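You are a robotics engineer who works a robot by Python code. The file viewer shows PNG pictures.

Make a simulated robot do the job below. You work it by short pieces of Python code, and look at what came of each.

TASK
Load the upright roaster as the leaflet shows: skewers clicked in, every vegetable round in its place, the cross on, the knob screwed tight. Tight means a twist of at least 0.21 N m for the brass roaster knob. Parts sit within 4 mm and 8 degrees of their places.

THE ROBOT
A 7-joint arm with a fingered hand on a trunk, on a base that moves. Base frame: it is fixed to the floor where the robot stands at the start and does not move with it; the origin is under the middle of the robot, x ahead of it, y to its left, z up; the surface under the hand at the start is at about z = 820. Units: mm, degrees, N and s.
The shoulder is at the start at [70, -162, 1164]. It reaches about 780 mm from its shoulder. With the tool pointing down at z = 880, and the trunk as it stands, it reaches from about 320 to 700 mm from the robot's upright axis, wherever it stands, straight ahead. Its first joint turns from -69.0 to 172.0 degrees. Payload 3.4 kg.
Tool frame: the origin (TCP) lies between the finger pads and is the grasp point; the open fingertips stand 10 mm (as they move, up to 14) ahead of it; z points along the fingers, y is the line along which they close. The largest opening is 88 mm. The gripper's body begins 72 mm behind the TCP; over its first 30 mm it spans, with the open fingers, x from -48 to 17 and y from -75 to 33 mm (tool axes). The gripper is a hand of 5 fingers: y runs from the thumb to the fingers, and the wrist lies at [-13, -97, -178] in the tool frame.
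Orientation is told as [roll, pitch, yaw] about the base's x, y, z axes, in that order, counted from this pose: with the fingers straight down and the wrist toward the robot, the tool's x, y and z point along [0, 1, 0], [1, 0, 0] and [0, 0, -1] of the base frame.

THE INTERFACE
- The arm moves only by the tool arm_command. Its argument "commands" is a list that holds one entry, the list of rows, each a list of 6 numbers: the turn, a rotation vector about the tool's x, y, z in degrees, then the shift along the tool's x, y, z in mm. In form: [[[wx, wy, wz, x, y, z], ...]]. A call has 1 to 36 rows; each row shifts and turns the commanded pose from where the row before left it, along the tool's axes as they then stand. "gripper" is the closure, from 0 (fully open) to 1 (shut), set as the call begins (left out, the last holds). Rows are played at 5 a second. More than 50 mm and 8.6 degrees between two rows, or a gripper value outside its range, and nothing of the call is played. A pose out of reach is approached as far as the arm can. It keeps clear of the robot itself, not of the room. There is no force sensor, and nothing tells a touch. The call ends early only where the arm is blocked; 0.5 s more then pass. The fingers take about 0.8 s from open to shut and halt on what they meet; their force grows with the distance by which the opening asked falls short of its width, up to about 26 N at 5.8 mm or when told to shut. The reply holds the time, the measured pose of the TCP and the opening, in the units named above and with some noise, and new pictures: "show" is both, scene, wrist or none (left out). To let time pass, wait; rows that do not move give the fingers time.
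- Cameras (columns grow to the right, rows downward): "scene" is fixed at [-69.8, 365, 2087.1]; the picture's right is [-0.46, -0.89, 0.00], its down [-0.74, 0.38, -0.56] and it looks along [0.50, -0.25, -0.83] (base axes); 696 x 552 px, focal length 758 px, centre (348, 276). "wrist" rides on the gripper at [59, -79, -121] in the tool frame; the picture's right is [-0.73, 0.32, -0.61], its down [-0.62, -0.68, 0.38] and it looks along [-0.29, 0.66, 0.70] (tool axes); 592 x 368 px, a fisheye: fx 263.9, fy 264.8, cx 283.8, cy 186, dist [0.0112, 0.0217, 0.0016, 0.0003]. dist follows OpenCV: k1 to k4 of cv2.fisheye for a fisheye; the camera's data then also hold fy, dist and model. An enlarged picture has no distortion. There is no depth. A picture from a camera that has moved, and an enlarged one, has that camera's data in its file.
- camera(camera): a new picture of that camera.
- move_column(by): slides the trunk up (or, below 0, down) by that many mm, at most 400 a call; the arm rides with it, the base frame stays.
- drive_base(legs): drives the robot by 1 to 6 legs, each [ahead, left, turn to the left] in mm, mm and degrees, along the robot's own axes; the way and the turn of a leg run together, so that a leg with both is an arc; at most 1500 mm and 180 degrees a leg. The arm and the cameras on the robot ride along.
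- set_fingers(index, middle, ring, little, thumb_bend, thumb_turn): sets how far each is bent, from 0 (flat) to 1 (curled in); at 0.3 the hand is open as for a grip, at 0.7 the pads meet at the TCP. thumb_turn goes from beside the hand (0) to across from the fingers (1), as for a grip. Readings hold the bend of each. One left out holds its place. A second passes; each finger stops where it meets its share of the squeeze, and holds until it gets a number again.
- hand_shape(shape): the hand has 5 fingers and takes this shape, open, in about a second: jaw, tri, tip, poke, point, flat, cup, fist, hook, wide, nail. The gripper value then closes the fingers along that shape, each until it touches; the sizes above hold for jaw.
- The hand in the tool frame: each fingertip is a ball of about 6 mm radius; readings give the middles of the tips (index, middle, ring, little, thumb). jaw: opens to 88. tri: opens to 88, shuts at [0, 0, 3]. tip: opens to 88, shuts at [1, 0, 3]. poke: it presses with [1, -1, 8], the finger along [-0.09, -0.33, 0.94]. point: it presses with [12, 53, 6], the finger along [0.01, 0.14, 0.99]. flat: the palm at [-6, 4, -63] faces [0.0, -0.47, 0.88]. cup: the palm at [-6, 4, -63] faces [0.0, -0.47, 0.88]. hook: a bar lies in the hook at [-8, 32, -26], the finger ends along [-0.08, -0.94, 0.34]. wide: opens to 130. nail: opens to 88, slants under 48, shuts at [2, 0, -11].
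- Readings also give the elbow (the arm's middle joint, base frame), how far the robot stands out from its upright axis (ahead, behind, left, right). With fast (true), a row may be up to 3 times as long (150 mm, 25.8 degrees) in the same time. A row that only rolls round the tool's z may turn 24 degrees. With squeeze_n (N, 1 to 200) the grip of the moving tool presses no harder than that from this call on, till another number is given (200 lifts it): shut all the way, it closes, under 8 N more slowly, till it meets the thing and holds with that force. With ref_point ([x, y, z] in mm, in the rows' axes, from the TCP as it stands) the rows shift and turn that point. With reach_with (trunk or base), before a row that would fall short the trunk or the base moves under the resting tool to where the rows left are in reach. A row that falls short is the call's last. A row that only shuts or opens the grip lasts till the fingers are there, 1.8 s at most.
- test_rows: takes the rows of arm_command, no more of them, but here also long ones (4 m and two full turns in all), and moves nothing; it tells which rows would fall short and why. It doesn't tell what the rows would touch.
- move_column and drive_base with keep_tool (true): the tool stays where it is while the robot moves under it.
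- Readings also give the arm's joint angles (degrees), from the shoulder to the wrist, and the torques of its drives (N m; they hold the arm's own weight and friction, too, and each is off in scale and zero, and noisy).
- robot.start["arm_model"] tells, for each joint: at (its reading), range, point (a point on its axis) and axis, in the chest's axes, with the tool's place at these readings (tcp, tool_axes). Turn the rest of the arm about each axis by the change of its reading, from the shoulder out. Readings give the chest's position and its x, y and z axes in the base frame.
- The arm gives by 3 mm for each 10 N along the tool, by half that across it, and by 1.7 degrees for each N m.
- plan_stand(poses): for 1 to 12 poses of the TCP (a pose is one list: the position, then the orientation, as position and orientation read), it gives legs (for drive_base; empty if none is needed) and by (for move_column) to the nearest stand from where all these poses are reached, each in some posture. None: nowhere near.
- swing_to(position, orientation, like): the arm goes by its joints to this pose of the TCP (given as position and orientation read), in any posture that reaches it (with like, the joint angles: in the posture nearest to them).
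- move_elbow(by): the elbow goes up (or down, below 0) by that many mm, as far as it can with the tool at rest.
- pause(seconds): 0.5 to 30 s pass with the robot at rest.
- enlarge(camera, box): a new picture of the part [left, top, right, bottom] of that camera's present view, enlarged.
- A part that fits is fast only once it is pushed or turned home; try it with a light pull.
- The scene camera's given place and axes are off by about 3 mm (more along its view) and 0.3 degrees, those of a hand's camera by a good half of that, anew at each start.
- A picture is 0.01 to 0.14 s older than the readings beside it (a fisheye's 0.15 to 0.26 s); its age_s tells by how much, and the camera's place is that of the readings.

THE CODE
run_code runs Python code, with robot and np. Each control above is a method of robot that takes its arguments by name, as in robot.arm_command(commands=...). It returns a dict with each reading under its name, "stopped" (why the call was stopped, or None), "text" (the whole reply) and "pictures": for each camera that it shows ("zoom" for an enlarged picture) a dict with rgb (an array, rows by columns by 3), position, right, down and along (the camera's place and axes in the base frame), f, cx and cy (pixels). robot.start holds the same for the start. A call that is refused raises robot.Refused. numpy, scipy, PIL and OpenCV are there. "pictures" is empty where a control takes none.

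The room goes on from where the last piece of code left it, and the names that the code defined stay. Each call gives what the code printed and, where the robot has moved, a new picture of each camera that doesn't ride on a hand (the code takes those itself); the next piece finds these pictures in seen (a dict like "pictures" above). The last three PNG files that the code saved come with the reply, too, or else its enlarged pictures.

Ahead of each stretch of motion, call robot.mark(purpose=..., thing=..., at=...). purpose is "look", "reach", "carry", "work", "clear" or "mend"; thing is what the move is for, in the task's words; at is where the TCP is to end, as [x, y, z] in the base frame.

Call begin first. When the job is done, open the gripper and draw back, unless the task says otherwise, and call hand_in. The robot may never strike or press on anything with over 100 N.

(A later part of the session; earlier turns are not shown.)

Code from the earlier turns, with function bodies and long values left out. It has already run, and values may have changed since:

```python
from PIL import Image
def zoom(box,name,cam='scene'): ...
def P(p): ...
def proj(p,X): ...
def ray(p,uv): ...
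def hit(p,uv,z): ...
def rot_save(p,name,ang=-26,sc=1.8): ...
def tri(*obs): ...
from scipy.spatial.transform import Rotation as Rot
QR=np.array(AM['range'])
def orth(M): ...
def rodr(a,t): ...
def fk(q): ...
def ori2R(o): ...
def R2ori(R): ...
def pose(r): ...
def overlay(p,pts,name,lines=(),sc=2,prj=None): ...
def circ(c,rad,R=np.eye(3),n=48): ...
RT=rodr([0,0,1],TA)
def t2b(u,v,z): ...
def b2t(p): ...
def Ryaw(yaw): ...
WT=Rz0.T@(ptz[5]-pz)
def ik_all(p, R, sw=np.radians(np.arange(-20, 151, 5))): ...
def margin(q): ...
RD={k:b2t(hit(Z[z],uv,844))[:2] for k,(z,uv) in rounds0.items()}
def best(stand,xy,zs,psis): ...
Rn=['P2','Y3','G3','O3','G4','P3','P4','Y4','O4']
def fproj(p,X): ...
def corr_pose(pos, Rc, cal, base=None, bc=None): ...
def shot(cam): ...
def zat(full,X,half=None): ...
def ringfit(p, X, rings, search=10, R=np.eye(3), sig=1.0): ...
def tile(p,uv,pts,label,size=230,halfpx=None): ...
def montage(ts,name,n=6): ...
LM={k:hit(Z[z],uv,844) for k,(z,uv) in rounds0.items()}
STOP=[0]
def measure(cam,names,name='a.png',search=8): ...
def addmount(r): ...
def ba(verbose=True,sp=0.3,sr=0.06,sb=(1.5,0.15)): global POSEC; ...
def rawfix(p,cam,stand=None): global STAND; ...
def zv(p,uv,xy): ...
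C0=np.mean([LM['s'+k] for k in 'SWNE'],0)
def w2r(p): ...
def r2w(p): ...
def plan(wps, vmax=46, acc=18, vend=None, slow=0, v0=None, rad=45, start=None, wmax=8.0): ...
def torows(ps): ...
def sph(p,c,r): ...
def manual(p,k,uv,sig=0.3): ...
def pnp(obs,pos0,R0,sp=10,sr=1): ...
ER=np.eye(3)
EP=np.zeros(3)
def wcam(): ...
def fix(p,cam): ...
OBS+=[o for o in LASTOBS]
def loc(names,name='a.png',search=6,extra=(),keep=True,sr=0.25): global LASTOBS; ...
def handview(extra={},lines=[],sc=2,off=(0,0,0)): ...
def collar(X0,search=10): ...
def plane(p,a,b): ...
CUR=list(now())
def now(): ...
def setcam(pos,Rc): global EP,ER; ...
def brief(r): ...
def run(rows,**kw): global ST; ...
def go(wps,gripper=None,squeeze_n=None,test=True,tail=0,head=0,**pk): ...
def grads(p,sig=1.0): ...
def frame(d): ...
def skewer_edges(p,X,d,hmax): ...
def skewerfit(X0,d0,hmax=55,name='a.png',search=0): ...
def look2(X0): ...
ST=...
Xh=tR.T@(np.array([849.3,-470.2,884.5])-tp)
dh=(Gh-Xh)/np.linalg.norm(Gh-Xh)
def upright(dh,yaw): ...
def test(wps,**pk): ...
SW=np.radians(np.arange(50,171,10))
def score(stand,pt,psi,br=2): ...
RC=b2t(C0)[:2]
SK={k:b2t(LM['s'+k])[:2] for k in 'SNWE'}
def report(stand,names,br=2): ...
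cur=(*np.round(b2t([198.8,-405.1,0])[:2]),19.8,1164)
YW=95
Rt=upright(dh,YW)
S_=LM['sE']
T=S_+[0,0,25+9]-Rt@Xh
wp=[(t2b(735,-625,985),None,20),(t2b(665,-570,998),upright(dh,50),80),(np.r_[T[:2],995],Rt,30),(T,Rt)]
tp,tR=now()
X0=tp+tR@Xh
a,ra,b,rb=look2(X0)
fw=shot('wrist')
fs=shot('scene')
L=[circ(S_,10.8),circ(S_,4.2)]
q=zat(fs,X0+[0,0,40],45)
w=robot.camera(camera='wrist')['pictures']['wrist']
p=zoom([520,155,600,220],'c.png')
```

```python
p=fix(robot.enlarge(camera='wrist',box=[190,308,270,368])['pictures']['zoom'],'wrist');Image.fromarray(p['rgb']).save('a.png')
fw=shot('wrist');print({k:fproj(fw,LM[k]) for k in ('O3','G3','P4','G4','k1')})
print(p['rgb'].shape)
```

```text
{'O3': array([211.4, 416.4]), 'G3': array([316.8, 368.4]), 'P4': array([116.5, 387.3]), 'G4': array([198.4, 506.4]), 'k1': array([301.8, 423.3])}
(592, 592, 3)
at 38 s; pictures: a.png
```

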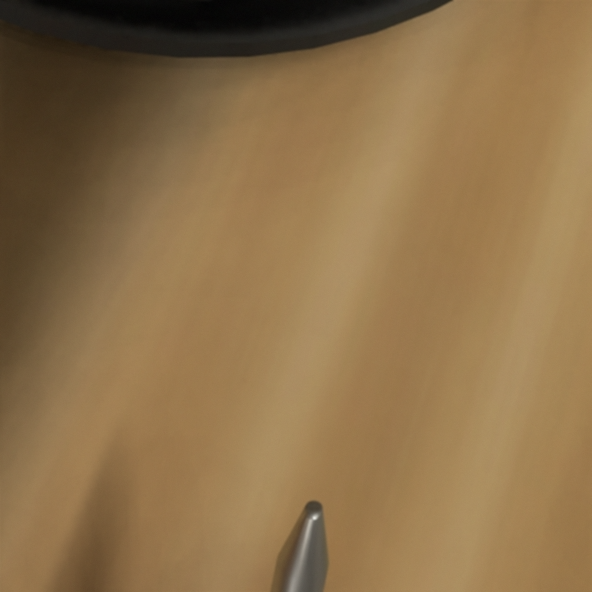

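```python
print('tip',[b2t(hit(p,(314,508),z)) for z in (826,840,855)])
def seg(a,b,r,n=4): return [(*(np.array(a)+(np.array(b)-np.array(a))*t),r) for t in np.linspace(0,1,n)]
def handmodel(w):
    h=w/2+5;H=[]
    for x,e in ((7,0),(-7.5,6)):
        pip=(x,26+0.2*w+e,-34);dip=(x,h+9-0.14*w+e/2,-13);H+=seg((x,24+e/2,-62),pip,8,3)+seg(pip,dip,7,3)+seg(dip,(x,h,3),6,3)
    H+=seg((-24,26,-62),(-23,26,-33),8,3)+seg((-23,26,-33),(-22,2,-26),7,3)+seg((-22,2,-26),(-21,-6,-47),6,2)
    H+=seg((-40,22,-66),(-38,20,-40),8,3)+seg((-38,20,-40),(-35,0,-34),7,3)
    for x in (4,-14,-33): H+=seg((x,18,-70),(x,-45,-104),15,6)
    m=(0,-29-0.17*w,-36);ip=(0,-h-11+0.1*w,-13);H+=seg((0,-32,-70),m,13,3)+seg(m,ip,9,3)+seg(ip,(0,-h,2),7,2)
    H+=[(-13,-54,-120,40),(-13,-75,-148,42),(-13,-97,-178,48),(63,-87,-130,21)]+seg((20,-75,-140),(60,-95,-140),10,3)
    return np.array(H,float)
def Rlean(psi,th,pitch=0): return Ryaw(psi)@rodr([0,1,0],np.radians(th))@rodr([1,0,0],np.radians(pitch))
print(Rlean(0,30).T@[0,0,1],Rlean(0,30)[:,0])
def obst(Q,rods,low=847):
    # Q: n x 4 spheres in the table frame -> least clearance
    P_=Q[:,:3];r=Q[:,3];c=[P_[:,2]-r-low]
    for (u,v,z,rr) in rods: c.append(np.sqrt((P_[:,0]-u)**2+(P_[:,1]-v)**2+np.maximum(0,P_[:,2]-z)**2)-r-rr)
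    a=np.array([695.,822]);b=np.array([841.,1087]);c2=np.array([887.,822]);uz=P_[:,[0,2]]
    def sd(a,b):
        t=np.clip((uz-a)@(b-a)/((b-a)@(b-a)),0,1);return np.linalg.norm(uz-a-t[:,None]*(b-a),axis=1)
    dd=np.minimum(sd(a,b),sd(b,c2));dv=np.maximum(0,np.maximum(-346-P_[:,1],P_[:,1]-71));c.append(np.hypot(dd,dv)-r)
    return np.min(c,axis=0)
POST=[(*RC,966,7.5),(*RC,999,3.2)]
def handclear(pt,R,w,rods,low=847,skip=0):
    H=handmodel(w);H=H[np.linalg.norm(H[:,:3],axis=1)>skip];Q=np.c_[H[:,:3]@R.T+pt,H[:,3]];return obst(Q,rods,low).min()
def scoreR(stand,pt,R,rods=(),brs=(0,1,2,3),det=False):
    u,v,h,zc=stand;Rb=rodr([0,0,1],np.radians(h));o0=np.array([u,v,zc],float)
    a=ik_all(Rb.T@(np.array(pt,float)-o0),Rb.T@R,SW2)
    if a is None: return (-99,None,None) if det else -99
    o,el,d=a;m=np.minimum(margin(o),(571-d)*0.8);W=pt+R@WT;E=el@Rb.T+o0
    Q=np.concatenate([np.c_[E*t+W*(1-t),np.full(len(E),45)] for t in (0.25,0.5,0.75,1)]);cl=obst(Q,rods).reshape(4,-1).min(0)
    m=np.where(cl[None]>10,m,-50)[list(brs)];i,j=np.unravel_index(np.argmax(m),m.shape)
    return (round(m[i,j]),brs[i],o[brs[i],j].round()) if det else m[i,j]
SW2=np.radians(np.arange(0,171,10))
for th,zt,w in ((30,853,30),(90,945,20)):
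    print('lean',th)
    for k in 'ENSW':
        psis=range(-150,181,15)
        print(k,'clear',[(ps,round(handclear(np.r_[SK[k],zt],Rlean(ps,th),w,POST,846 if th>60 else 835,25))) for ps in psis if handclear(np.r_[SK[k],zt],Rlean(ps,th),w,POST,846 if th>60 else 835,25)>6])
        print('  ik',[(ps,*scoreR(cur,np.r_[SK[k],zt],Rlean(ps,th),POST,det=True)[:2]) for ps in psis if scoreR(cur,np.r_[SK[k],zt],Rlean(ps,th),POST)>0])
```

```text
tip [array([ 646. , -430.4,  826. ]), array([ 635.7, -429.7,  840. ]), array([ 624.7, -428.9,  855. ])]
[ 0.5  0.  -0.9] [0.  0.9 0.5]
lean 30
E clear [(-75, 12), (-60, 13), (-45, 13), (-30, 13), (-15, 13), (0, 13), (15, 13), (30, 13), (45, 13), (60, 13), (75, 13), (90, 13), (105, 11)]
  ik [(-15, 1, 1), (0, 14, 0), (15, 17, 0), (30, 23, 0), (45, 31, 0), (60, 39, 0), (75, 41, 0), (90, 33, 1), (105, 22, 1), (120, 12, 1), (135, 2, 1)]
N clear [(-150, 6), (15, 12), (30, 13), (45, 13), (60, 13), (75, 13), (90, 13), (180, 13)]
  ik [(-75, 1, 0), (-60, 5, 0), (-45, 4, 0), (-30, 8, 1), (-15, 10, 0), (0, 25, 0), (15, 37, 0), (30, 43, 0), (45, 51, 0), (60, 43, 0), (75, 32, 1), (90, 21, 1)]
S clear [(-150, 13), (-135, 13), (-120, 13), (-105, 13), (-90, 13), (-75, 13), (-60, 13), (-45, 13), (-30, 13), (-15, 13), (0, 13), (15, 11)]
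  ik [(-45, 0, 0), (0, 0, 0), (15, 12, 0), (30, 16, 0), (45, 22, 0), (60, 30, 0), (75, 38, 0), (90, 41, 0), (105, 31, 1), (120, 22, 1), (135, 13, 1), (150, 3, 1)]
W clear [(-150, 13), (-135, 13), (-120, 13), (-105, 13), (-90, 13), (-75, 11), (105, 12), (120, 13), (135, 13), (150, 13), (165, 13), (180, 13)]
  ik [(-60, 1, 0), (-45, 5, 0), (-30, 6, 1), (-15, 9, 1), (0, 12, 0), (15, 26, 0), (30, 37, 0), (45, 44, 0), (60, 50, 0), (75, 41, 0), (90, 33, 1), (105, 18, 1)]
lean 90
E clear [(-105, 16), (-90, 28), (-75, 33), (-60, 38), (-45, 38), (-30, 38), (-15, 38), (0, 38), (15, 38), (30, 38), (45, 38), (60, 38), (75, 35), (90, 29)]
  ik [(-30, 13, 1), (-15, 14, 1), (0, 20, 0), (15, 28, 0), (30, 39, 0), (45, 34, 1), (60, 18, 1)]
N clear [(-15, 16), (0, 28), (15, 33), (30, 38), (45, 38), (60, 26)]
  ik [(-30, 19, 1), (-15, 30, 1), (0, 35, 1), (15, 44, 0), (30, 49, 1), (45, 29, 1), (60, 6, 1)]
S clear [(-150, 38), (-135, 38), (-120, 38), (-105, 38), (-90, 38), (-75, 38), (-60, 38), (-45, 38), (-30, 38), (-15, 35), (0, 28), (15, 17), (165, 16), (180, 27)]
  ik [(-15, 12, 1), (0, 14, 1), (15, 19, 0), (30, 27, 0), (45, 38, 0), (60, 32, 1), (75, 18, 1)]
W clear [(-150, 38), (-135, 38), (-120, 38), (-105, 35), (-90, 29), (-75, 17), (165, 6), (180, 38)]
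  ik [(-30, 0, 0), (-15, 25, 1), (0, 29, 1), (15, 36, 0), (30, 46, 0), (45, 43, 1), (60, 26, 1), (75, 1, 1)]
at 38 s; pictures: none, as the robot has not moved
```

```python
def sols(stand,pt,R,br,sws=(0,30,60,90,120,150)):
    u,v,h,zc=stand;Rb=rodr([0,0,1],np.radians(h));o0=np.array([u,v,zc],float)
    o,el,d=ik_all(Rb.T@(np.array(pt,float)-o0),Rb.T@R,np.radians(sws))
    for s,q,e in zip(sws,o[br],el): print('   sw',s,q.round().astype(int),'m',round(margin(q)),'elbow',(Rb@e+o0).round().astype(int))
for nm,pt,R in [('pick',[640,-480,830],Rlean(0,0)),('E',[*SK['E'],945],Rlean(15,90)),('W',[*SK['W'],945],Rlean(62,90)),('S',[*SK['S'],945],Rlean(0,90)),('k3',[745,-577,945],Rlean(15,90)),('topW',[*SK['W'],945],Rlean(30,0)),('P2',[*RD['P2'],842],Rlean(20,0))]:
    print(nm);sols(cur,pt,R,0)
for th in (90,80,70):
    print(th,[(ps,round(handclear(np.r_[SK['W'],950],Rlean(ps,th),20,POST,846,0)),scoreR(cur,np.r_[SK['W'],950],Rlean(ps,th),POST,det=True)[:2]) for ps in (55,60,65,70,75,80)])
```

```text
pick
   sw 0 [ 11   1   7 118  -7 -92  10] m -11 elbow [ 327 -541  867]
   sw 30 [ 12  25 -12 118   6 -93  37] m -12 elbow [ 365 -648  894]
   sw 60 [ 24  46 -38 118  19 -87  64] m -6 elbow [ 420 -721  967]
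   sw 90 [ 58  58 -84 118  28 -76  89] m 5 elbow [ 476 -739 1068]
   sw 120 [  97   50 -134  118   31  -62  115] m 13 elbow [ 519 -698 1169]
   sw 150 [ 112   30 -163  118   27  -49  144] m -16 elbow [ 538 -610 1243]
E
   sw 0 [ -2  -1  16 116  79 -67  26] m 14 elbow [ 257 -559  854]
   sw 30 [ -5  22  -2 116  91 -40  29] m 28 elbow [ 283 -670  877]
   sw 60 [  1  45 -25 116 117 -13  14] m 28 elbow [ 342 -748  939]
   sw 90 [  30   62  -67  116 -109  -17 -109] m 28 elbow [ 417 -774 1023]
   sw 120 [  77   59 -128  116  -89  -44 -117] m 19 elbow [ 489 -739 1107]
   sw 150 [  97   39 -162  116  -78  -71 -113] m -15 elbow [ 537 -654 1169]
W
   sw 0 [ 34  -2  -2  64  90 -92   8] m -11 elbow [ 423 -485  924]
   sw 30 [ 38  12 -29  64 116 -76   4] m 5 elbow [ 454 -540  939]
   sw 60 [ 48  23 -59  64 145 -63  -8] m 18 elbow [ 491 -574  980]
   sw 90 [ 64  27 -91  64 179 -58 -26] m -15 elbow [ 524 -579 1036]
   sw 120 [  79   22 -124   64 -147  -62  -45] m 17 elbow [ 543 -553 1092]
   sw 150 [  89   11 -153   64 -117  -75  -57] m -6 elbow [ 545 -502 1133]
S
   sw 0 [-18   5 -14 130  43 -28  51] m 14 elbow [ 182 -601  862]
   sw 30 [ -8  28 -33 130 -16 -20 123] m 14 elbow [ 271 -687  882]
   sw 60 [ 15  44 -64 130 -52 -38 173] m -1 elbow [ 378 -721  937]
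   sw 90 [  51   47 -106  130  -58  -62 -165] m 7 elbow [ 476 -695 1012]
   sw 120 [  78   33 -141  130  -54  -86 -149] m -5 elbow [ 537 -614 1086]
   sw 150 [  91   10 -162  130  -43 -108 -130] m -27 elbow [ 545 -502 1141]
k3
   sw 0 [ 37  31  34  41  90 -93  -3] m -12 elbow [ 462 -664  973]
   sw 30 [ 33  40   8  41 118 -82  -5] m -1 elbow [ 451 -698  981]
   sw 60 [ 34  49 -21  41 147 -74 -13] m 7 elbow [ 450 -727 1005]
   sw 90 [ 44  57 -58  41 179 -71 -24] m -15 elbow [ 459 -742 1038]
   sw 120 [  61   58 -101   41 -150  -74  -36] m 7 elbow [ 477 -740 1071]
   sw 150 [  76   53 -141   41 -120  -81  -44] m 0 elbow [ 498 -720 1095]
topW
   sw 0 [  30  -17  -26  111  -13 -109   12] m -28 elbow [ 367 -408  925]
   sw 30 [  43    2  -44  111   11 -110   40] m -29 elbow [ 452 -474  954]
   sw 60 [  62   15  -67  111   32 -100   66] m -19 elbow [ 519 -517 1032]
   sw 90 [ 86  19 -93 111  47 -83  86] m -2 elbow [ 549 -526 1139]
   sw 120 [ 108   12 -119  111   57  -62  102] m 19 elbow [ 534 -499 1247]
   sw 150 [ 126   -2 -141  111   60  -39  120] m 6 elbow [ 479 -442 1325]
P2
   sw 0 [ 57   8   5  38   6 -59 -11] m 22 elbow [ 512 -508 1022]
   sw 30 [ 59  16 -24  38  28 -56   1] m 25 elbow [ 521 -540 1031]
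   sw 60 [ 65  23 -55  38  50 -49  11] m 32 elbow [ 532 -563 1054]
   sw 90 [ 74  26 -87  38  73 -40  19] m 36 elbow [ 542 -570 1086]
   sw 120 [  84   24 -120   38  101  -30   19] m 27 elbow [ 548 -559 1117]
   sw 150 [  90   18 -151   38  140  -21    7] m -4 elbow [ 550 -535 1141]
90 [(55, 1, (31, 1)), (60, 4, (26, 1)), (65, 8, (19, 1)), (70, 12, (11, 1)), (75, 3, (1, 1)), (80, -8, (-10, 1))]
80 [(55, 1, (32, 1)), (60, 4, (32, 1)), (65, 8, (25, 1)), (70, 12, (18, 1)), (75, 16, (9, 1)), (80, 7, (0, 1))]
70 [(55, 2, (35, 0)), (60, 4, (31, 0)), (65, 7, (28, 1)), (70, 11, (25, 1)), (75, 15, (17, 1)), (80, 19, (9, 1))]
at 38 s; pictures: none, as the robot has not moved
```

```python
def chest():
    return np.array(ST['chest position'],float)+EP,orth(np.array(ST['chest axes']).T)
def jac(q):
    p,R,pts,axs=fk(q);return p,R,np.r_[np.cross(axs,p-pts).T,axs.T*200],pts
def follow(q,poses,ch=None,Wt=np.ones(7),k0=0.0,qc=None,n=4):
    c,Rc=ch or chest();q=np.array(q,float);out=[]
    for (pa,Ra),(pb,Rb) in zip(poses[:-1],poses[1:]):
        rv=Rot.from_matrix(Rb@Ra.T).as_rotvec()
        for t in np.linspace(0,1,n+1)[1:]:
            pt=Rc.T@(pa+(pb-pa)*t-c);Rt=Rc.T@Rot.from_rotvec(rv*t).as_matrix()@Ra
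            for it in range(3):
                p,R,J,pts=jac(q);e=np.r_[pt-p,200*Rot.from_matrix(Rt@R.T).as_rotvec()]
                w=Wt.copy();Jp=(J*w).T@np.linalg.inv((J*w)@J.T+1.0*np.eye(6));dq=np.degrees(Jp@e)
                lim=((q+dq>QR[:,1])|(q+dq<QR[:,0]))
                if lim.any(): w[lim]=1e-4;Jp=(J*w).T@np.linalg.inv((J*w)@J.T+1.0*np.eye(6));dq=np.degrees(Jp@e)
                if it==0 and k0: dq+=k0*(np.eye(7)-Jp@J)@((QR.mean(1) if qc is None else qc)-q)
                q=q+dq
        out.append((q.copy(),Rc@pts[3]+c))
    return out
qa=[-11.3,134.5,10.4,114.7,104.3,-38.4,41.6]
def ps(*L): return [(np.array(p,float),ori2R(o)) for p,o in L]
def dense(L,n=6):
    o=[L[0]]
    for (pa,Ra),(pb,Rb) in zip(L[:-1],L[1:]):
        rv=Rot.from_matrix(Rb@Ra.T).as_rotvec();o+=[(pa+(pb-pa)*t,Rot.from_rotvec(rv*t).as_matrix()@Ra) for t in np.linspace(0,1,n+1)[1:]]
    return o
L=dense(ps(([745.4,-406,1122.6],[0,0,30.2]),([846,-482,1030],[0,0,26]),([846,-482,1001],[0,0,26]),([845,-482,944],[0,0,25.7]),([846,-482,960],[0,0,25.7]),([757,-440,998],[-7.5,0.6,50]),([608,-248,995],[-7.5,0.6,95]),([606,-244,954],[-7.5,0.6,95])))
o=follow(qa,L)
for i in (11,17,23,41): print(o[i][0])
print('seen: [-32.9,123.3,8.4,96.1,97.3,-26.8,30.7] [-41.7,126.6,5.6,96.4,84.3,-16.6,46.7] [-38.9,128.9,2.6,96,93.4,-15.4,39.7]',ST['joint angles'])
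def ikq(pw,Rw,br,sw):
    c,Rc=chest();o,el,d=ik_all(Rc.T@(pw-c),Rc.T@Rw,np.radians([sw]));return o[br,0]
def sweep(qa,qb):
    c,Rc=chest()
    for t in np.linspace(0,1,9):
        p,R,pts,_=fk(np.array(qa)*(1-t)+np.array(qb)*t);pw=b2t(Rc@p+c);print('  ',pw.round(),R2ori(RT.T@Rc@R).round(),'elbow',b2t(Rc@pts[3]+c).round(),'clr',round(handclear(pw,RT.T@Rc@R,10,POST+[(745,v,978,3) for v in (-477,-527,-577)])))
A=t2b(560,-440,1060);o=follow(ST['joint angles'],plan([(now()[0]+[0,-5,60],None),(A,60)]));print(o[-1])
for B,ps_,sw in ((t2b(630,-490,1020),10,110),(t2b(630,-490,1060),20,110)):
    qb=ikq(B,Ryaw(ps_+10.4),0,sw);print(qb);sweep(o[-1][0],qb)
```

```text
[-32.5 123.4   7.7  95.5  99.1 -26.3  29.1]
[-41.6 125.6   5.4  95.5  87.1 -16.2  42.9]
[-39.  125.    5.8  95.5  91.8 -18.9  37.7]
[-54.3 142.1  37.  125.6  66.2 -18.5  32.2]
seen: [-32.9,123.3,8.4,96.1,97.3,-26.8,30.7] [-41.7,126.6,5.6,96.4,84.3,-16.6,46.7] [-38.9,128.9,2.6,96,93.4,-15.4,39.7] [-57.5, 139.8, 41.7, 125.5, 68.7, -22.8, 28.3]
(array([-26.7, 123.4,  32. , 134.2,  87.1, -39.6,  42.5]), array([ 554.1, -670. , 1314.4]))
[ 135.5   60.6 -136.9  129.1   64.5  -63.1   82.3]
   [ 560. -440. 1060.] [-0. -0. 50.] elbow [ 424. -759. 1314.] clr 149
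   [ 588. -512. 1068.] [ 3. -3. 33.] elbow [ 376. -805. 1296.] clr 160
   [ 596. -554. 1057.] [10. -4. 20.] elbow [ 348. -836. 1255.] clr 148
   [ 597. -559. 1035.] [18. -2. 13.] elbow [ 345. -849. 1207.] clr 132
   [ 596. -532. 1014.] [24.  1. 11.] elbow [ 365. -844. 1169.] clr 118
   [ 594. -493. 1001.] [26.  4. 14.] elbow [ 400. -826. 1154.] clr 112
   [ 595. -463.  997.] [21.  5. 16.] elbow [ 436. -802. 1168.] clr 108
   [ 605. -459. 1000.] [12.  4. 15.] elbow [ 458. -777. 1209.] clr 103
   [ 630. -490. 1020.] [-0. -0. 10.] elbow [ 455. -759. 1267.] clr 100
[ 147.1   60.6 -142.7  126.2   76.3  -56.1   64.9]
   [ 560. -440. 1060.] [-0. -0. 50.] elbow [ 424. -759. 1314.] clr 149
   [ 589. -512. 1074.] [ 3. -4. 34.] elbow [ 373. -806. 1297.] clr 163
   [ 597. -552. 1068.] [11. -5. 22.] elbow [ 343. -838. 1255.] clr 154
   [ 599. -552. 1051.] [19. -5. 17.] elbow [ 342. -850. 1206.] clr 139
   [ 599. -522. 1036.] [26. -3. 17.] elbow [ 365. -844. 1170.] clr 127
   [ 597. -480. 1030.] [27. -1. 21.] elbow [ 401. -826. 1160.] clr 120
   [ 597. -451. 1030.] [23.  0. 25.] elbow [ 434. -802. 1181.] clr 121
   [ 607. -451. 1037.] [13.  1. 26.] elbow [ 449. -781. 1229.] clr 122
   [ 630. -490. 1060.] [-0.  0. 20.] elbow [ 433. -768. 1289.] clr 122
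at 38 s; pictures: none, as the robot has not moved
```

```python
B=t2b(635,-490,1000)
robot.mark(purpose='mend',thing='fallen skewer',at=[float(a) for a in B])
go([(now()[0]+[0,-8,60],None),(A,60)],gripper=0.65,squeeze_n=200)
qb=ikq(B,Ryaw(15),0,105);print(qb)
def resync():
    p,R=pose(ST);CUR[0]=p+EP;CUR[1]=ER@R
ST=robot.swing_to(position=[float(a) for a in B-EP],orientation=[0,0,15],like=[float(a) for a in qb]);STOP[0]+=1;resync();brief(ST);print(ST['elbow'])
loc(['G3','O3','G4','P4','P3','k1','k2','k3','Y3','P2','sE','sN'],search=10)
w=robot.camera(camera='wrist')['pictures']['wrist'];Image.fromarray(w['rgb']).resize((1184,736),Image.LANCZOS).save('b.png')
q=fix(zoom([450,140,560,227],'c.png'),'scene')
```

```text
t 40.7 stop None read-exp [1.7 0.4 2.1] ori [0.1, 0.3, 59.9] w 31.1 q [-26.5, 124.8, 31.8, 133.6, 88.0, -39.0, 42.7] tq [6.48, 6.19, 4.38, -1.74, -0.18, 0.38, 0.01] cz 1162.6
[ 122.1   62.4 -124.8  128.5   59.7  -71.    86.9]
t 45.2 stop None read-exp [0. 0. 0.] ori [0.0, 0.0, 14.8] w 31.1 q [120.5, 62.6, -122.8, 128.7, 59.5, -72.1, 86.9] tq [8.35, -4.31, 5.2, -0.57, -0.32, -0.04, 0.0] cz 1164.9
[600.4, -663.5, 1233.6]
  n 11 max res 0.54 true tcp [ 712.79 -371.6  1001.8 ] [ 0.2  -0.08 14.99] vs expected [-1.07 -2.88 -0.02] EP [-1.71 -0.9  -2.  ]
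at 45 s; pictures: scene, a.png, b.png, c.png
```

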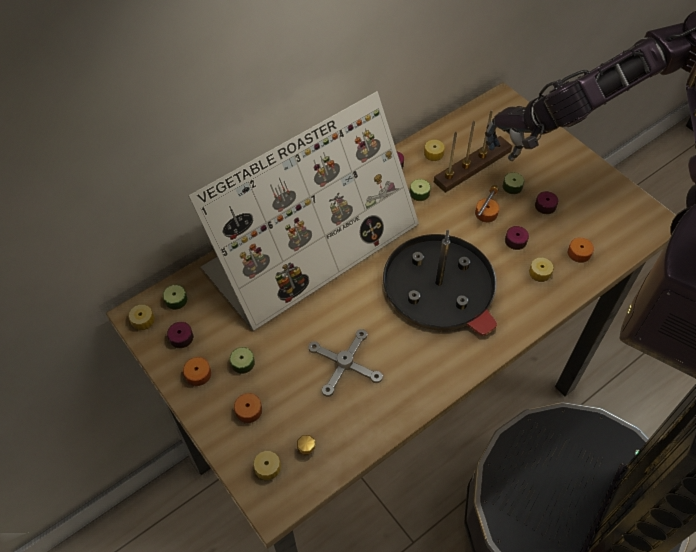

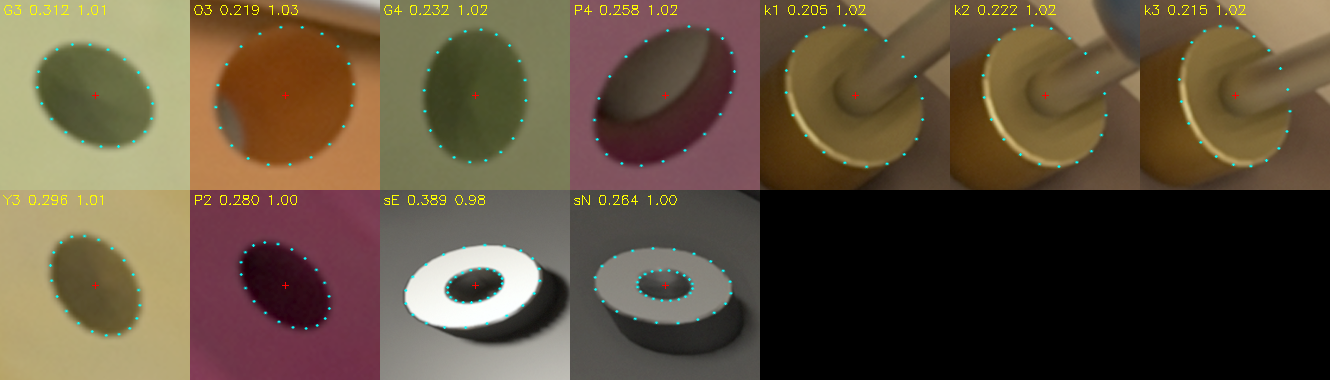

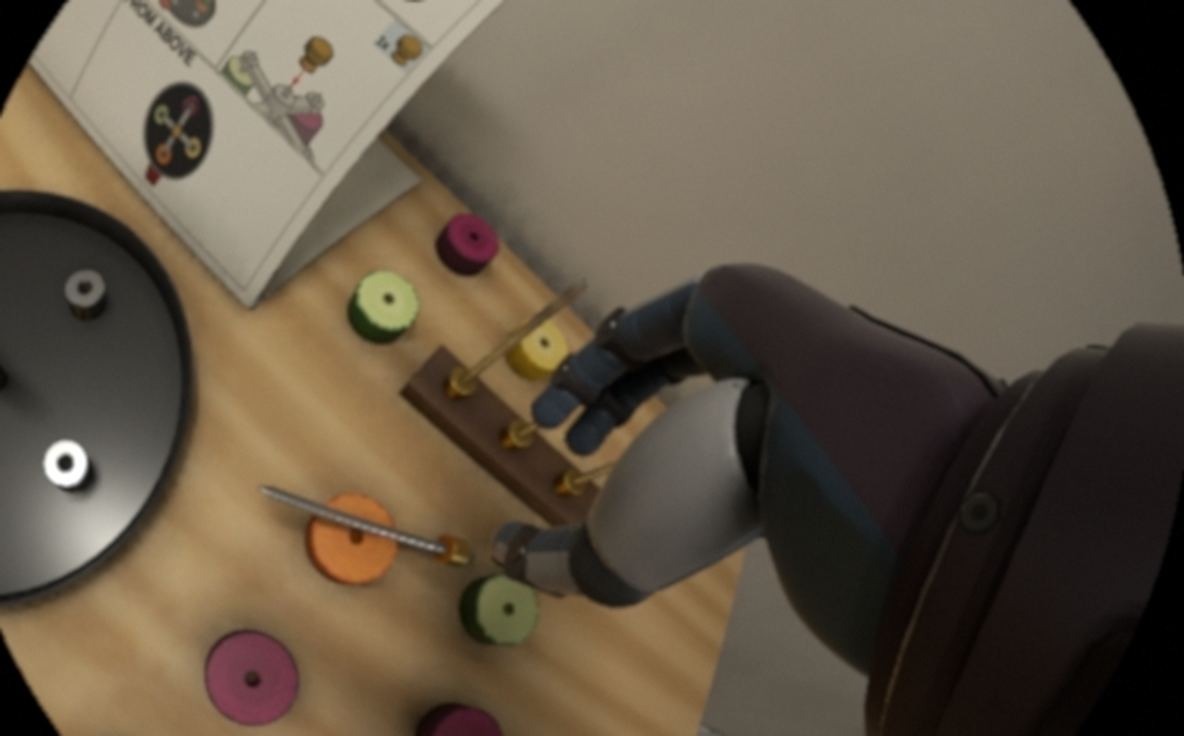

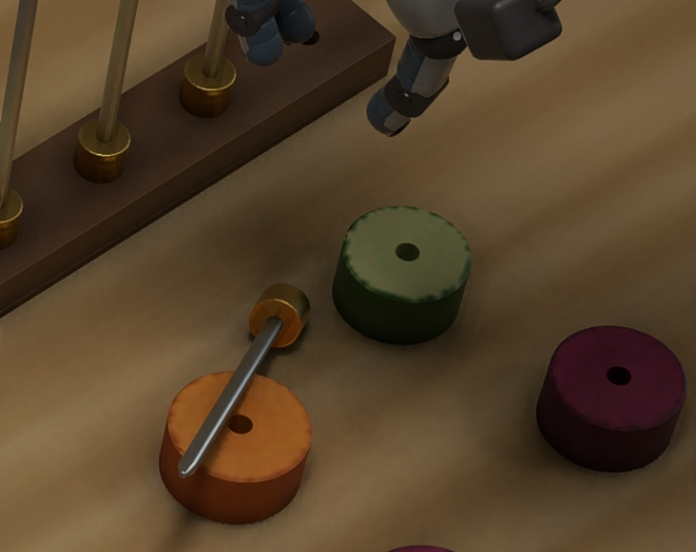

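```python
fw=shot('wrist');p=zat(fw,LM['O3']+[0,0,15],62);Image.fromarray(p['rgb']).resize((1184,1184),Image.BICUBIC).save('a.png')
m=measure('scene',['O3','G4','P4','P3','G3'],'b.png',6)
for k in m: print(k,m[k]['d'])
```

```text
O3 [-0.5  0.5  0. ]
G4 [-0.1  0.1 -0. ]
P4 [ 0.1  0.  -0. ]
P3 [0.1 0.  0. ]
G3 [0. 0. 0.]
at 45 s; pictures: a.png, b.png
```

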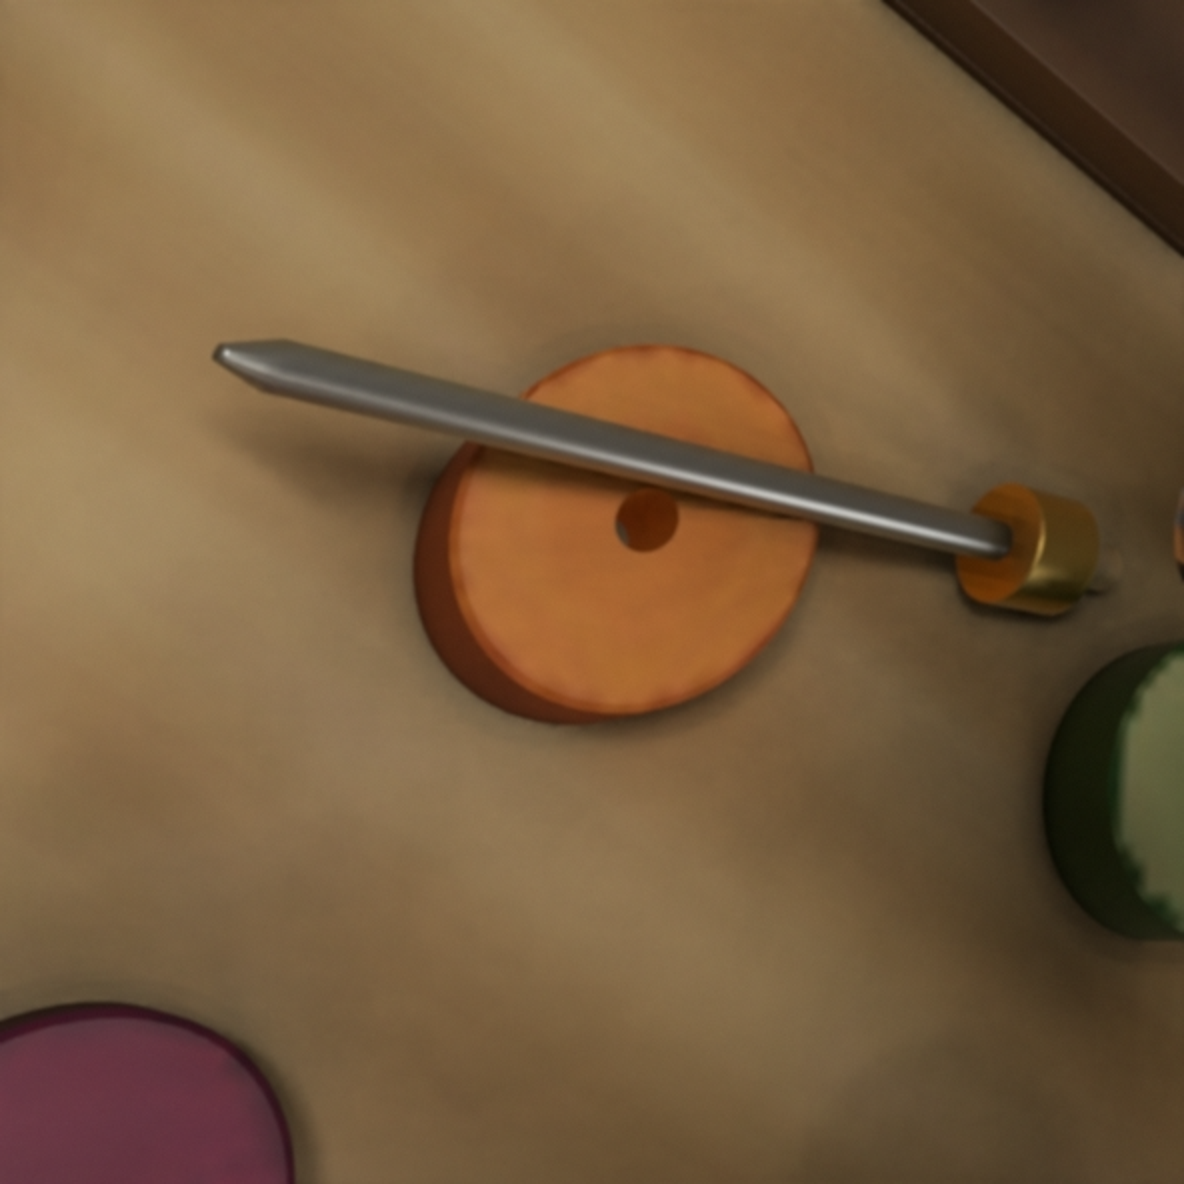

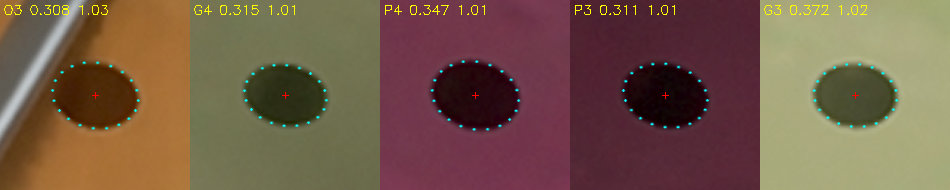

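```python
LM['O3']=LM['O3']+m['O3']['d'];OBS=[o for o in OBS if o['lm']!='O3']
Xt,e1=tri((p,(218/2,353/2)),(q,(184,472)));Xc,e2=tri((p,(998/2,542/2)),(q,(276,322)))
d=(Xt-Xc);print(Xt,e1,Xc,e2,np.linalg.norm(d));d/=np.linalg.norm(d)
X,d=skewerfit(Xc,d,hmax=110);print(X,d*100,b2t(X),b2t(d)*100,X+122*d)
FX,FD=X,d
for h in (40,60,70,80,90,100,110,122): P_=X+h*d;print(h,P_,np.linalg.norm((P_-LM['O3'])[:2]).round(1))
```

```text
[ 673.5 -312.6  882.4] [0.02, 0.02] [ 742.5 -401.6  837. ] [0.07, 0.07] 121.49712995217318
[ 743.4 -401.9  835.2] [-56.9  75.2  33.3] [ 658.7 -529.5  835.2] [-42.4  84.2  33.3] [ 674.  -310.2  875.8]
40 [ 720.7 -371.9  848.5] 19.6
60 [ 709.3 -356.8  855.2] 6.1
70 [ 703.6 -349.3  858.5] 11.4
80 [ 697.9 -341.8  861.8] 20.0
90 [ 692.2 -334.3  865.2] 29.1
100 [ 686.5 -326.8  868.5] 38.4
110 [ 680.8 -319.3  871.8] 47.7
122 [ 674.  -310.2  875.8] 59.0
at 45 s; pictures: a.png
```

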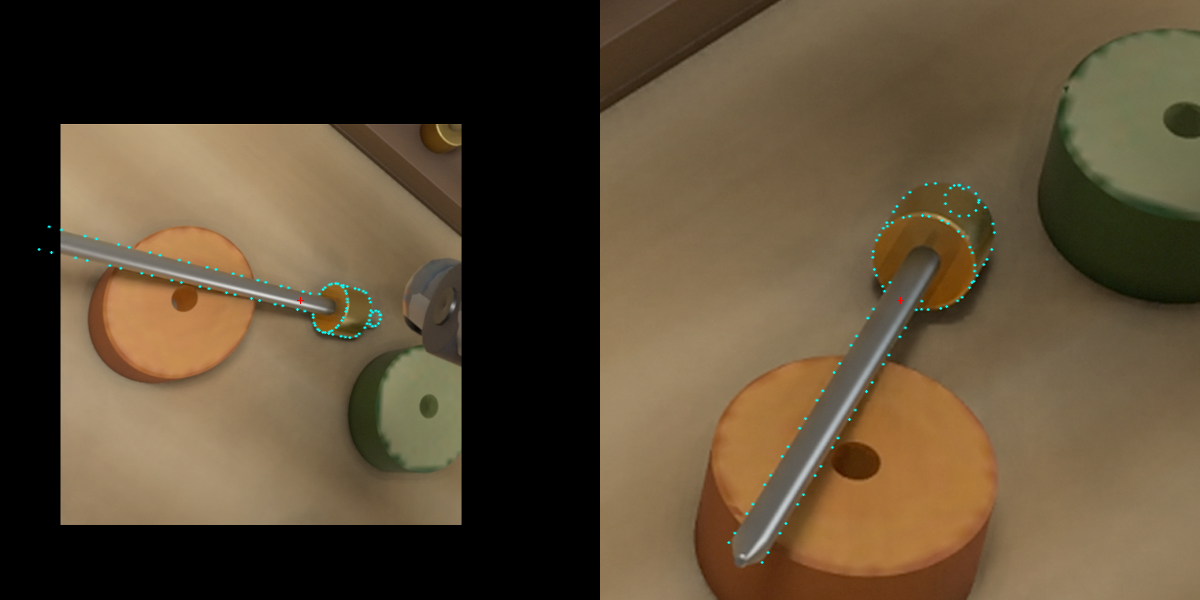

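```python
FX=Xc.copy();FD=(Xt-Xc)/np.linalg.norm(Xt-Xc);RR=3.0
yawF=np.degrees(np.arctan2(FD[1],FD[0]))-90;thF=np.degrees(np.arcsin(FD[2]));RF=Rlean(yawF,thF);print(yawF,thF,RF[:,0]-FD)
HG=75;TF=FX+HG*FD-RF@[0,0,2.5]
def plan(wps,vmax=46,acc=18,vend=None,slow=0,v0=None,rad=45,start=None,wmax=8.0):
    p0,R0=start or now();Ps=[p0];Rs=[R0]
    for w in wps:
        Ps.append(np.array(w[0],float));o=w[1];Rs.append(Rs[-1] if o is None else (Ryaw(o) if np.isscalar(o) else o))
    def mix(a,b,t): return (a[0]+(b[0]-a[0])*t,Rot.from_rotvec(Rot.from_matrix(b[1]@a[1].T).as_rotvec()*t).as_matrix()@a[1])
    X=list(zip(Ps,Rs));D=[X[0]];k=vmax/wmax
    for i in range(1,len(X)-1):
        r_=wps[i-1][2] if len(wps[i-1])>2 else rad
        la=np.linalg.norm(Ps[i-1]-Ps[i])+1e-6;lb=np.linalg.norm(Ps[i+1]-Ps[i])+1e-6
        A=mix(X[i],X[i-1],min(r_/la,0.5 if i>1 else 0.9));B=mix(X[i],X[i+1],min(r_/lb,0.5 if i<len(X)-2 else 0.9))
        for t in np.linspace(0,1,11): D.append(mix(mix(A,X[i],t),mix(X[i],B,t),t))
    D.append(X[-1])
    s=np.r_[0,np.cumsum([max(np.linalg.norm(b[0]-a[0]),k*np.degrees(Rot.from_matrix(b[1]@a[1].T).magnitude()))+1e-9 for a,b in zip(D[:-1],D[1:])])];L=s[-1]
    g=np.linspace(0,L,400);v=np.minimum(vmax,np.minimum(np.sqrt(2*acc*g+(acc*.4)**2),np.sqrt(2*acc*(L-g)+(acc*.3)**2)))
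    if vend: v=np.minimum(v,np.sqrt(vend**2+2*acc*np.maximum(0,L-g-slow)))
    if v0: v=np.minimum(v,np.sqrt(v0[0]**2+2*acc*np.maximum(0,g-v0[1])))
    t=np.r_[0,np.cumsum(np.diff(g)/(0.5*(v[1:]+v[:-1])))];n=max(1,int(np.ceil(t[-1])));out=[]
    for x in np.interp(np.linspace(0,t[-1],n+1),t,g):
        i=min(np.searchsorted(s,x,'right')-1,len(D)-2);out.append(mix(D[i],D[i+1],min(1,(x-s[i])/(s[i+1]-s[i]))))
    return out
RACK=['k1','k2','k3'];PLACED=[]
def rods(ex=()):
    return POST+[(*b2t(LM[k])[:2],978,3.2) for k in RACK if k not in ex]+[(*SK[k],981,3.2) for k in PLACED if k not in ex]
def sim(wps,q=None,start=None,w=30,ex=(),held=None,verbose=True,low=847,**pk):
    poses=plan(wps,start=start,**pk);o=follow(ST['joint angles'] if q is None else q,poses);rs=rods(ex);hc=[];ac=[];sc=[]
    for (p,R),(qq,e) in zip(poses[1:],o):
        pt=b2t(p);Rt=RT.T@R;hc.append(handclear(pt,Rt,w,rs,low,18));W=pt+Rt@WT;E=b2t(e)
        ac.append(obst(np.array([[*(E*t+W*(1-t)),45 if t<1 else 58] for t in np.linspace(0.2,1,6)]),rs).min())
        if held is not None: sc.append(obst(np.c_[held[:,:3]@Rt.T+pt,held[:,3]],rs,low).min())
    Q=np.array([a[0] for a in o]);dq=np.abs(np.diff(Q,axis=0)).max() if len(Q)>1 else 0
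    if verbose:
        print('rows',len(o),'qend',Q[-1].round(),'minmargin %.0f j%d'%(margin(Q).min(),1+np.argmin(np.minimum(Q-QR[:,0],QR[:,1]-Q).min(0))),'maxdq %.0f'%dq,'elbow',b2t(o[-1][1]).round(),'arm clr %.0f'%min(ac))
        print('   hand',np.round(hc).astype(int).tolist());
        if sc: print('   held',np.round(sc).astype(int).tolist())
    return Q[-1],poses[-1]
def heldsk(h): return np.array(seg((-h-13,0,2.5),(-h,0,2.5),9,2)+seg((-h-22,0,2.5),(122-h,0,2.5),3.3,12))
def Rs(psi,th=90): return Rlean(psi+10.4,th)
q1,s1=sim([(TF-RF[:,2]*60,RF,30),(TF-RF[:,2]*14,RF)])
def over(k,dz): return LM['s'+k]+[0,0,25+HG+dz]
wpE=[(TF+[0,0,45],RF,30),(t2b(605,-440,985),Rs(25,75),40),(over('E',35),Rs(25),20),(over('E',8),Rs(25))]
q2,s2=sim(wpE,q1,(TF,RF),held=heldsk(HG),vmax=30,acc=10,wmax=7)
PLACED=['E']
K3=LM['k3']+[0,0,HG]
q3,s3=sim([(s2[0]-s2[1][:,2]*50,None,30),(t2b(680,-620,960),Rs(15),40),(K3-Rs(15)[:,2]*40,Rs(15),20),(K3,Rs(15))],q2,s2,ex=('k3','E'))
RACK=['k1','k2']
q4,s4=sim([(K3+[0,0,35],None,20),(t2b(680,-570,1030),None,50),(t2b(625,-300,1060),Rs(60,90),50),(over('W',100),Rs(68),30),(over('W',0),Rs(68))],q3,s3,held=heldsk(HG))
RACK=['k1','k2','k3'];PLACED=[]
```

```text
37.80106404035439 21.95545139703452 [0. 0. 0.]
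rows 7 qend [  99.   69. -128.  114.   59.  -22.   63.] minmargin 13 j6 maxdq 12 elbow [ 458. -783. 1166.] arm clr 167
   hand [80, 71, 62, 58, 52, 34, 22]
rows 15 qend [ 19.  56. -45. 110. 164. -18. -22.] minmargin 0 j5 maxdq 21 elbow [ 399. -765.  989.] arm clr 59
   hand [17, 35, 57, 61, 62, 64, 67, 71, 76, 83, 97, 75, 50, 44, 44]
   held [-15, 2, 16, 21, 23, 24, 26, 29, 33, 36, 37, 35, 30, 14, 7]
rows 11 qend [ 45.  54. -59.  36. 179. -73. -26.] minmargin -15 j5 maxdq 42 elbow [ 464. -733. 1030.] arm clr 49
   hand [46, 46, 47, 48, 49, 50, 51, 43, 28, 23, 23]
rows 15 qend [ 66.  21. -94.  54. 179. -67. -25.] minmargin -15 j5 maxdq 18 elbow [ 525. -552. 1041.] arm clr 53
   hand [37, 32, 40, 48, 32, 33, 39, 28, 22, 22, 47, 30, 13, 9, 9]
   held [0, 30, 48, 58, 71, 80, 99, 73, 64, 37, 26, 47, 44, 13, -1]
at 45 s; pictures: none, as the robot has not moved
```

```python
def follow(q,poses,ch=None,n=4):
    c,Rc=ch or chest();q=np.array(q,float);out=[]
    for (pa,Ra),(pb,Rb) in zip(poses[:-1],poses[1:]):
        rv=Rot.from_matrix(Rb@Ra.T).as_rotvec()
        for t in np.linspace(0,1,n+1)[1:]:
            pt=Rc.T@(pa+(pb-pa)*t-c);Rt=Rc.T@Rot.from_rotvec(rv*t).as_matrix()@Ra
            for it in range(3):
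                p,R,J,pts=jac(q);e=np.r_[pt-p,200*Rot.from_matrix(Rt@R.T).as_rotvec()];w=np.ones(7);fx=np.zeros(7)
                for _ in range(3):
                    dq=fx+np.degrees((J*w).T@np.linalg.solve((J*w)@J.T+4.0*np.eye(6),e-J@np.radians(fx)))
                    ov=np.maximum(q+dq-QR[:,1],QR[:,0]-q-dq)*w
                    if ov.max()<=1e-6: break
                    i=np.argmax(ov);w[i]=0;fx[i]=np.clip(q[i]+dq[i],*QR[i])-q[i]
                q=np.clip(q+dq,QR[:,0],QR[:,1])
        out.append((q.copy(),Rc@pts[3]+c))
    return out
for sw0 in (None,80,60):
  for psE in (0,15):
    print('==== sw',sw0,'psiE',psE)
    qq=q1 if sw0 is None else ikq(TF,RF,0,sw0)
    print(qq.round())
    wpE=[(TF+[0,0,45],RF,30),(t2b(605,-440,985),Rs(psE+5,75),40),(over('E',35),Rs(psE),20),(over('E',8),Rs(psE))]
    q2,s2=sim(wpE,qq,(TF,RF),vmax=30,acc=10,wmax=7)
    PLACED=['E'];pk=-20
    q3,s3=sim([(s2[0]-s2[1][:,2]*50,None,30),(t2b(680,-600,960),Rs(pk),40),(K3-Rs(pk)[:,2]*40,Rs(pk),20),(K3,Rs(pk))],q2,s2,ex=('k3','E'))
    RACK=['k1','k2']
    q4,s4=sim([(K3+[0,0,35],None,20),(t2b(680,-570,1030),None,50),(t2b(625,-300,1060),Rs(60,90),50),(over('W',100),Rs(68),30),(over('W',0),Rs(68))],q3,s3)
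    RACK=['k1','k2','k3'];PLACED=[]
```

```text
==== sw None psiE 0
[  99.   69. -128.  114.   59.  -22.   63.]
rows 16 qend [ -5.  40. -23. 126.   3. -12. 121.] minmargin 14 j4 maxdq 34 elbow [ 310. -741.  919.] arm clr 14
   hand [17, 34, 55, 65, 69, 73, 76, 79, 84, 91, 99, 96, 77, 57, 53, 46]
rows 11 qend [ -0.  55. -10.  87.  10.  14. 134.] minmargin 18 j4 maxdq 12 elbow [ 351. -789.  981.] arm clr 22
   hand [46, 46, 47, 48, 49, 50, 51, 45, 27, 23, 23]
rows 19 qend [ 62.  21. -83.  54. -12.  68. 160.] minmargin 0 j7 maxdq 18 elbow [ 517. -555. 1024.] arm clr 51
   hand [35, 39, 48, 58, 59, 53, 47, 47, 43, 51, 48, 29, 25, 25, 46, 27, 13, 9, 9]
==== sw None psiE 15
[  99.   69. -128.  114.   59.  -22.   63.]
rows 15 qend [  9.  53. -37. 117. 161.  -5. -24.] minmargin 0 j5 maxdq 23 elbow [ 372. -768.  970.] arm clr 55
   hand [17, 35, 57, 62, 64, 66, 70, 75, 82, 89, 97, 79, 53, 47, 46]
rows 10 qend [ -1.  50.  -3.  87. 162. -15. -22.] minmargin 0 j5 maxdq 12 elbow [ 343. -776.  962.] arm clr 35
   hand [46, 46, 47, 48, 50, 51, 48, 30, 23, 23]
rows 19 qend [ 51.  18. -56.  54. 141. -73.  -8.] minmargin 0 j5 maxdq 13 elbow [ 494. -547.  985.] arm clr 45
   hand [35, 39, 48, 58, 59, 53, 47, 47, 43, 51, 48, 29, 25, 25, 46, 27, 13, 9, 9]
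==== sw 80 psiE 0
[ 29.  66. -43. 113.  62. -47.  40.]
rows 16 qend [ -8.  32. -15. 126.  38. -16.  81.] minmargin 14 j4 maxdq 11 elbow [ 283. -716.  896.] arm clr -10
   hand [17, 34, 55, 65, 69, 73, 76, 79, 84, 91, 99, 96, 77, 57, 53, 46]
rows 11 qend [  4.  62. -22.  87.  44.  18. 107.] minmargin 18 j4 maxdq 16 elbow [ 365. -802. 1009.] arm clr 1
   hand [46, 46, 47, 48, 49, 50, 51, 45, 27, 23, 23]
rows 19 qend [ 62.  21. -83.  54. -12.  68. 160.] minmargin 0 j7 maxdq 25 elbow [ 517. -555. 1024.] arm clr 51
   hand [35, 39, 48, 58, 59, 53, 47, 47, 43, 51, 48, 29, 25, 25, 46, 27, 13, 9, 9]
==== sw 80 psiE 15
[ 29.  66. -43. 113.  62. -47.  40.]
rows 15 qend [  4.  48. -29. 117. 117. -10.  16.] minmargin 23 j4 maxdq 9 elbow [ 354. -757.  950.] arm clr 45
   hand [17, 35, 57, 62, 64, 66, 70, 75, 82, 89, 97, 79, 53, 47, 46]
rows 10 qend [ -1.  42.   6.  87. 129. -20.   3.] minmargin 27 j4 maxdq 12 elbow [ 335. -751.  935.] arm clr 30
   hand [46, 46, 47, 48, 50, 51, 48, 30, 23, 23]
rows 19 qend [ 47.  14. -43.  54. 129. -78.  -3.] minmargin 3 j6 maxdq 11 elbow [ 481. -536.  969.] arm clr 41
   hand [35, 39, 48, 58, 59, 53, 47, 47, 43, 51, 48, 29, 25, 25, 46, 27, 13, 9, 9]
==== sw 60 psiE 0
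[ 14.  52. -17. 113.  59. -62.  29.]
rows 16 qend [-11.  18.  -4. 126.  60. -28.  52.] minmargin 14 j4 maxdq 7 elbow [ 245. -661.  869.] arm clr -38
   hand [17, 34, 55, 65, 69, 73, 76, 79, 84, 91, 99, 96, 77, 57, 53, 46]
rows 11 qend [  2.  33.  17.  87. 107. -30.  16.] minmargin 18 j4 maxdq 12 elbow [ 331. -714.  908.] arm clr -30
   hand [46, 46, 47, 48, 49, 50, 51, 45, 27, 23, 23]
rows 19 qend [ 45.  12. -36.  54. 122. -81.  -1.] minmargin 0 j6 maxdq 17 elbow [ 473. -528.  961.] arm clr 10
   hand [35, 39, 48, 58, 59, 53, 47, 47, 43, 51, 48, 29, 25, 25, 46, 27, 13, 9, 9]
==== sw 60 psiE 15
[ 14.  52. -17. 113.  59. -62.  29.]
rows 15 qend [ -4.  25.  -4. 117.  89. -37.  33.] minmargin 16 j6 maxdq 6 elbow [ 292. -683.  881.] arm clr -24
   hand [17, 35, 57, 62, 64, 66, 70, 75, 82, 89, 97, 79, 53, 47, 46]
rows 10 qend [  3.  30.  20.  87. 103. -33.  17.] minmargin 27 j4 maxdq 12 elbow [ 332. -703.  901.] arm clr -20
   hand [46, 46, 47, 48, 50, 51, 48, 30, 23, 23]
rows 19 qend [ 45.  12. -36.  54. 122. -81.  -1.] minmargin 0 j6 maxdq 16 elbow [ 473. -528.  961.] arm clr 2
   hand [35, 39, 48, 58, 59, 53, 47, 47, 43, 51, 48, 29, 25, 25, 46, 27, 13, 9, 9]
at 45 s; pictures: none, as the robot has not moved
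```

```python
robot.mark(purpose='mend',thing='fallen skewer',at=[float(a) for a in TF])
go([(TF-RF[:,2]*60,RF,30),(TF-RF[:,2]*14,RF)],vmax=36,acc=12,gripper=0.7)
ST=robot.move_elbow(by=-110);STOP[0]+=1;brief(ST);print(ST['elbow'])
loc(['G3','O3','G4','P4','P3','k1','k2','k3','Y3','P2','sE','sN'],search=8)
tp,tR=now();print(tR.T@(FX+HG*FD-tp),tR.T@FD*100)
p,q=handview({},[np.array([FX,FX+122*FD])],sc=1.5);
```

```text
t 47.2 stop None read-exp [-2.   0.2 -1.6] ori [21.7, 0.3, 37.6] w 25.8 q [93.9, 70.5, -120.7, 114.8, 59.1, -25.3, 61.3] tq [7.79, -0.64, 5.22, 0.85, -0.15, 0.54, 0.03] cz 1164.2
t 49.1 stop None read-exp [-1.9 -0.2 -1.5] ori [21.7, 0.3, 37.6] w 25.8 q [29.7, 66.3, -41.5, 114.6, 63.1, -48.7, 40.1] tq [7.64, 6.98, 5.29, 2.45, -0.07, 0.46, -0.02] cz 1164.5
[553.4, -701.2, 1052.4]
  n 6 max res 0.15 true tcp [ 703.07 -350.23  880.47] [21.73  0.15 37.65] vs expected [-0.62  1.33  0.1 ] EP [-0.43  0.67 -0.43]
[-1.3 -0.3 16.1] [100.   -0.3  -0.4]
at 49 s; pictures: scene, a.png, b.png, c.png
```

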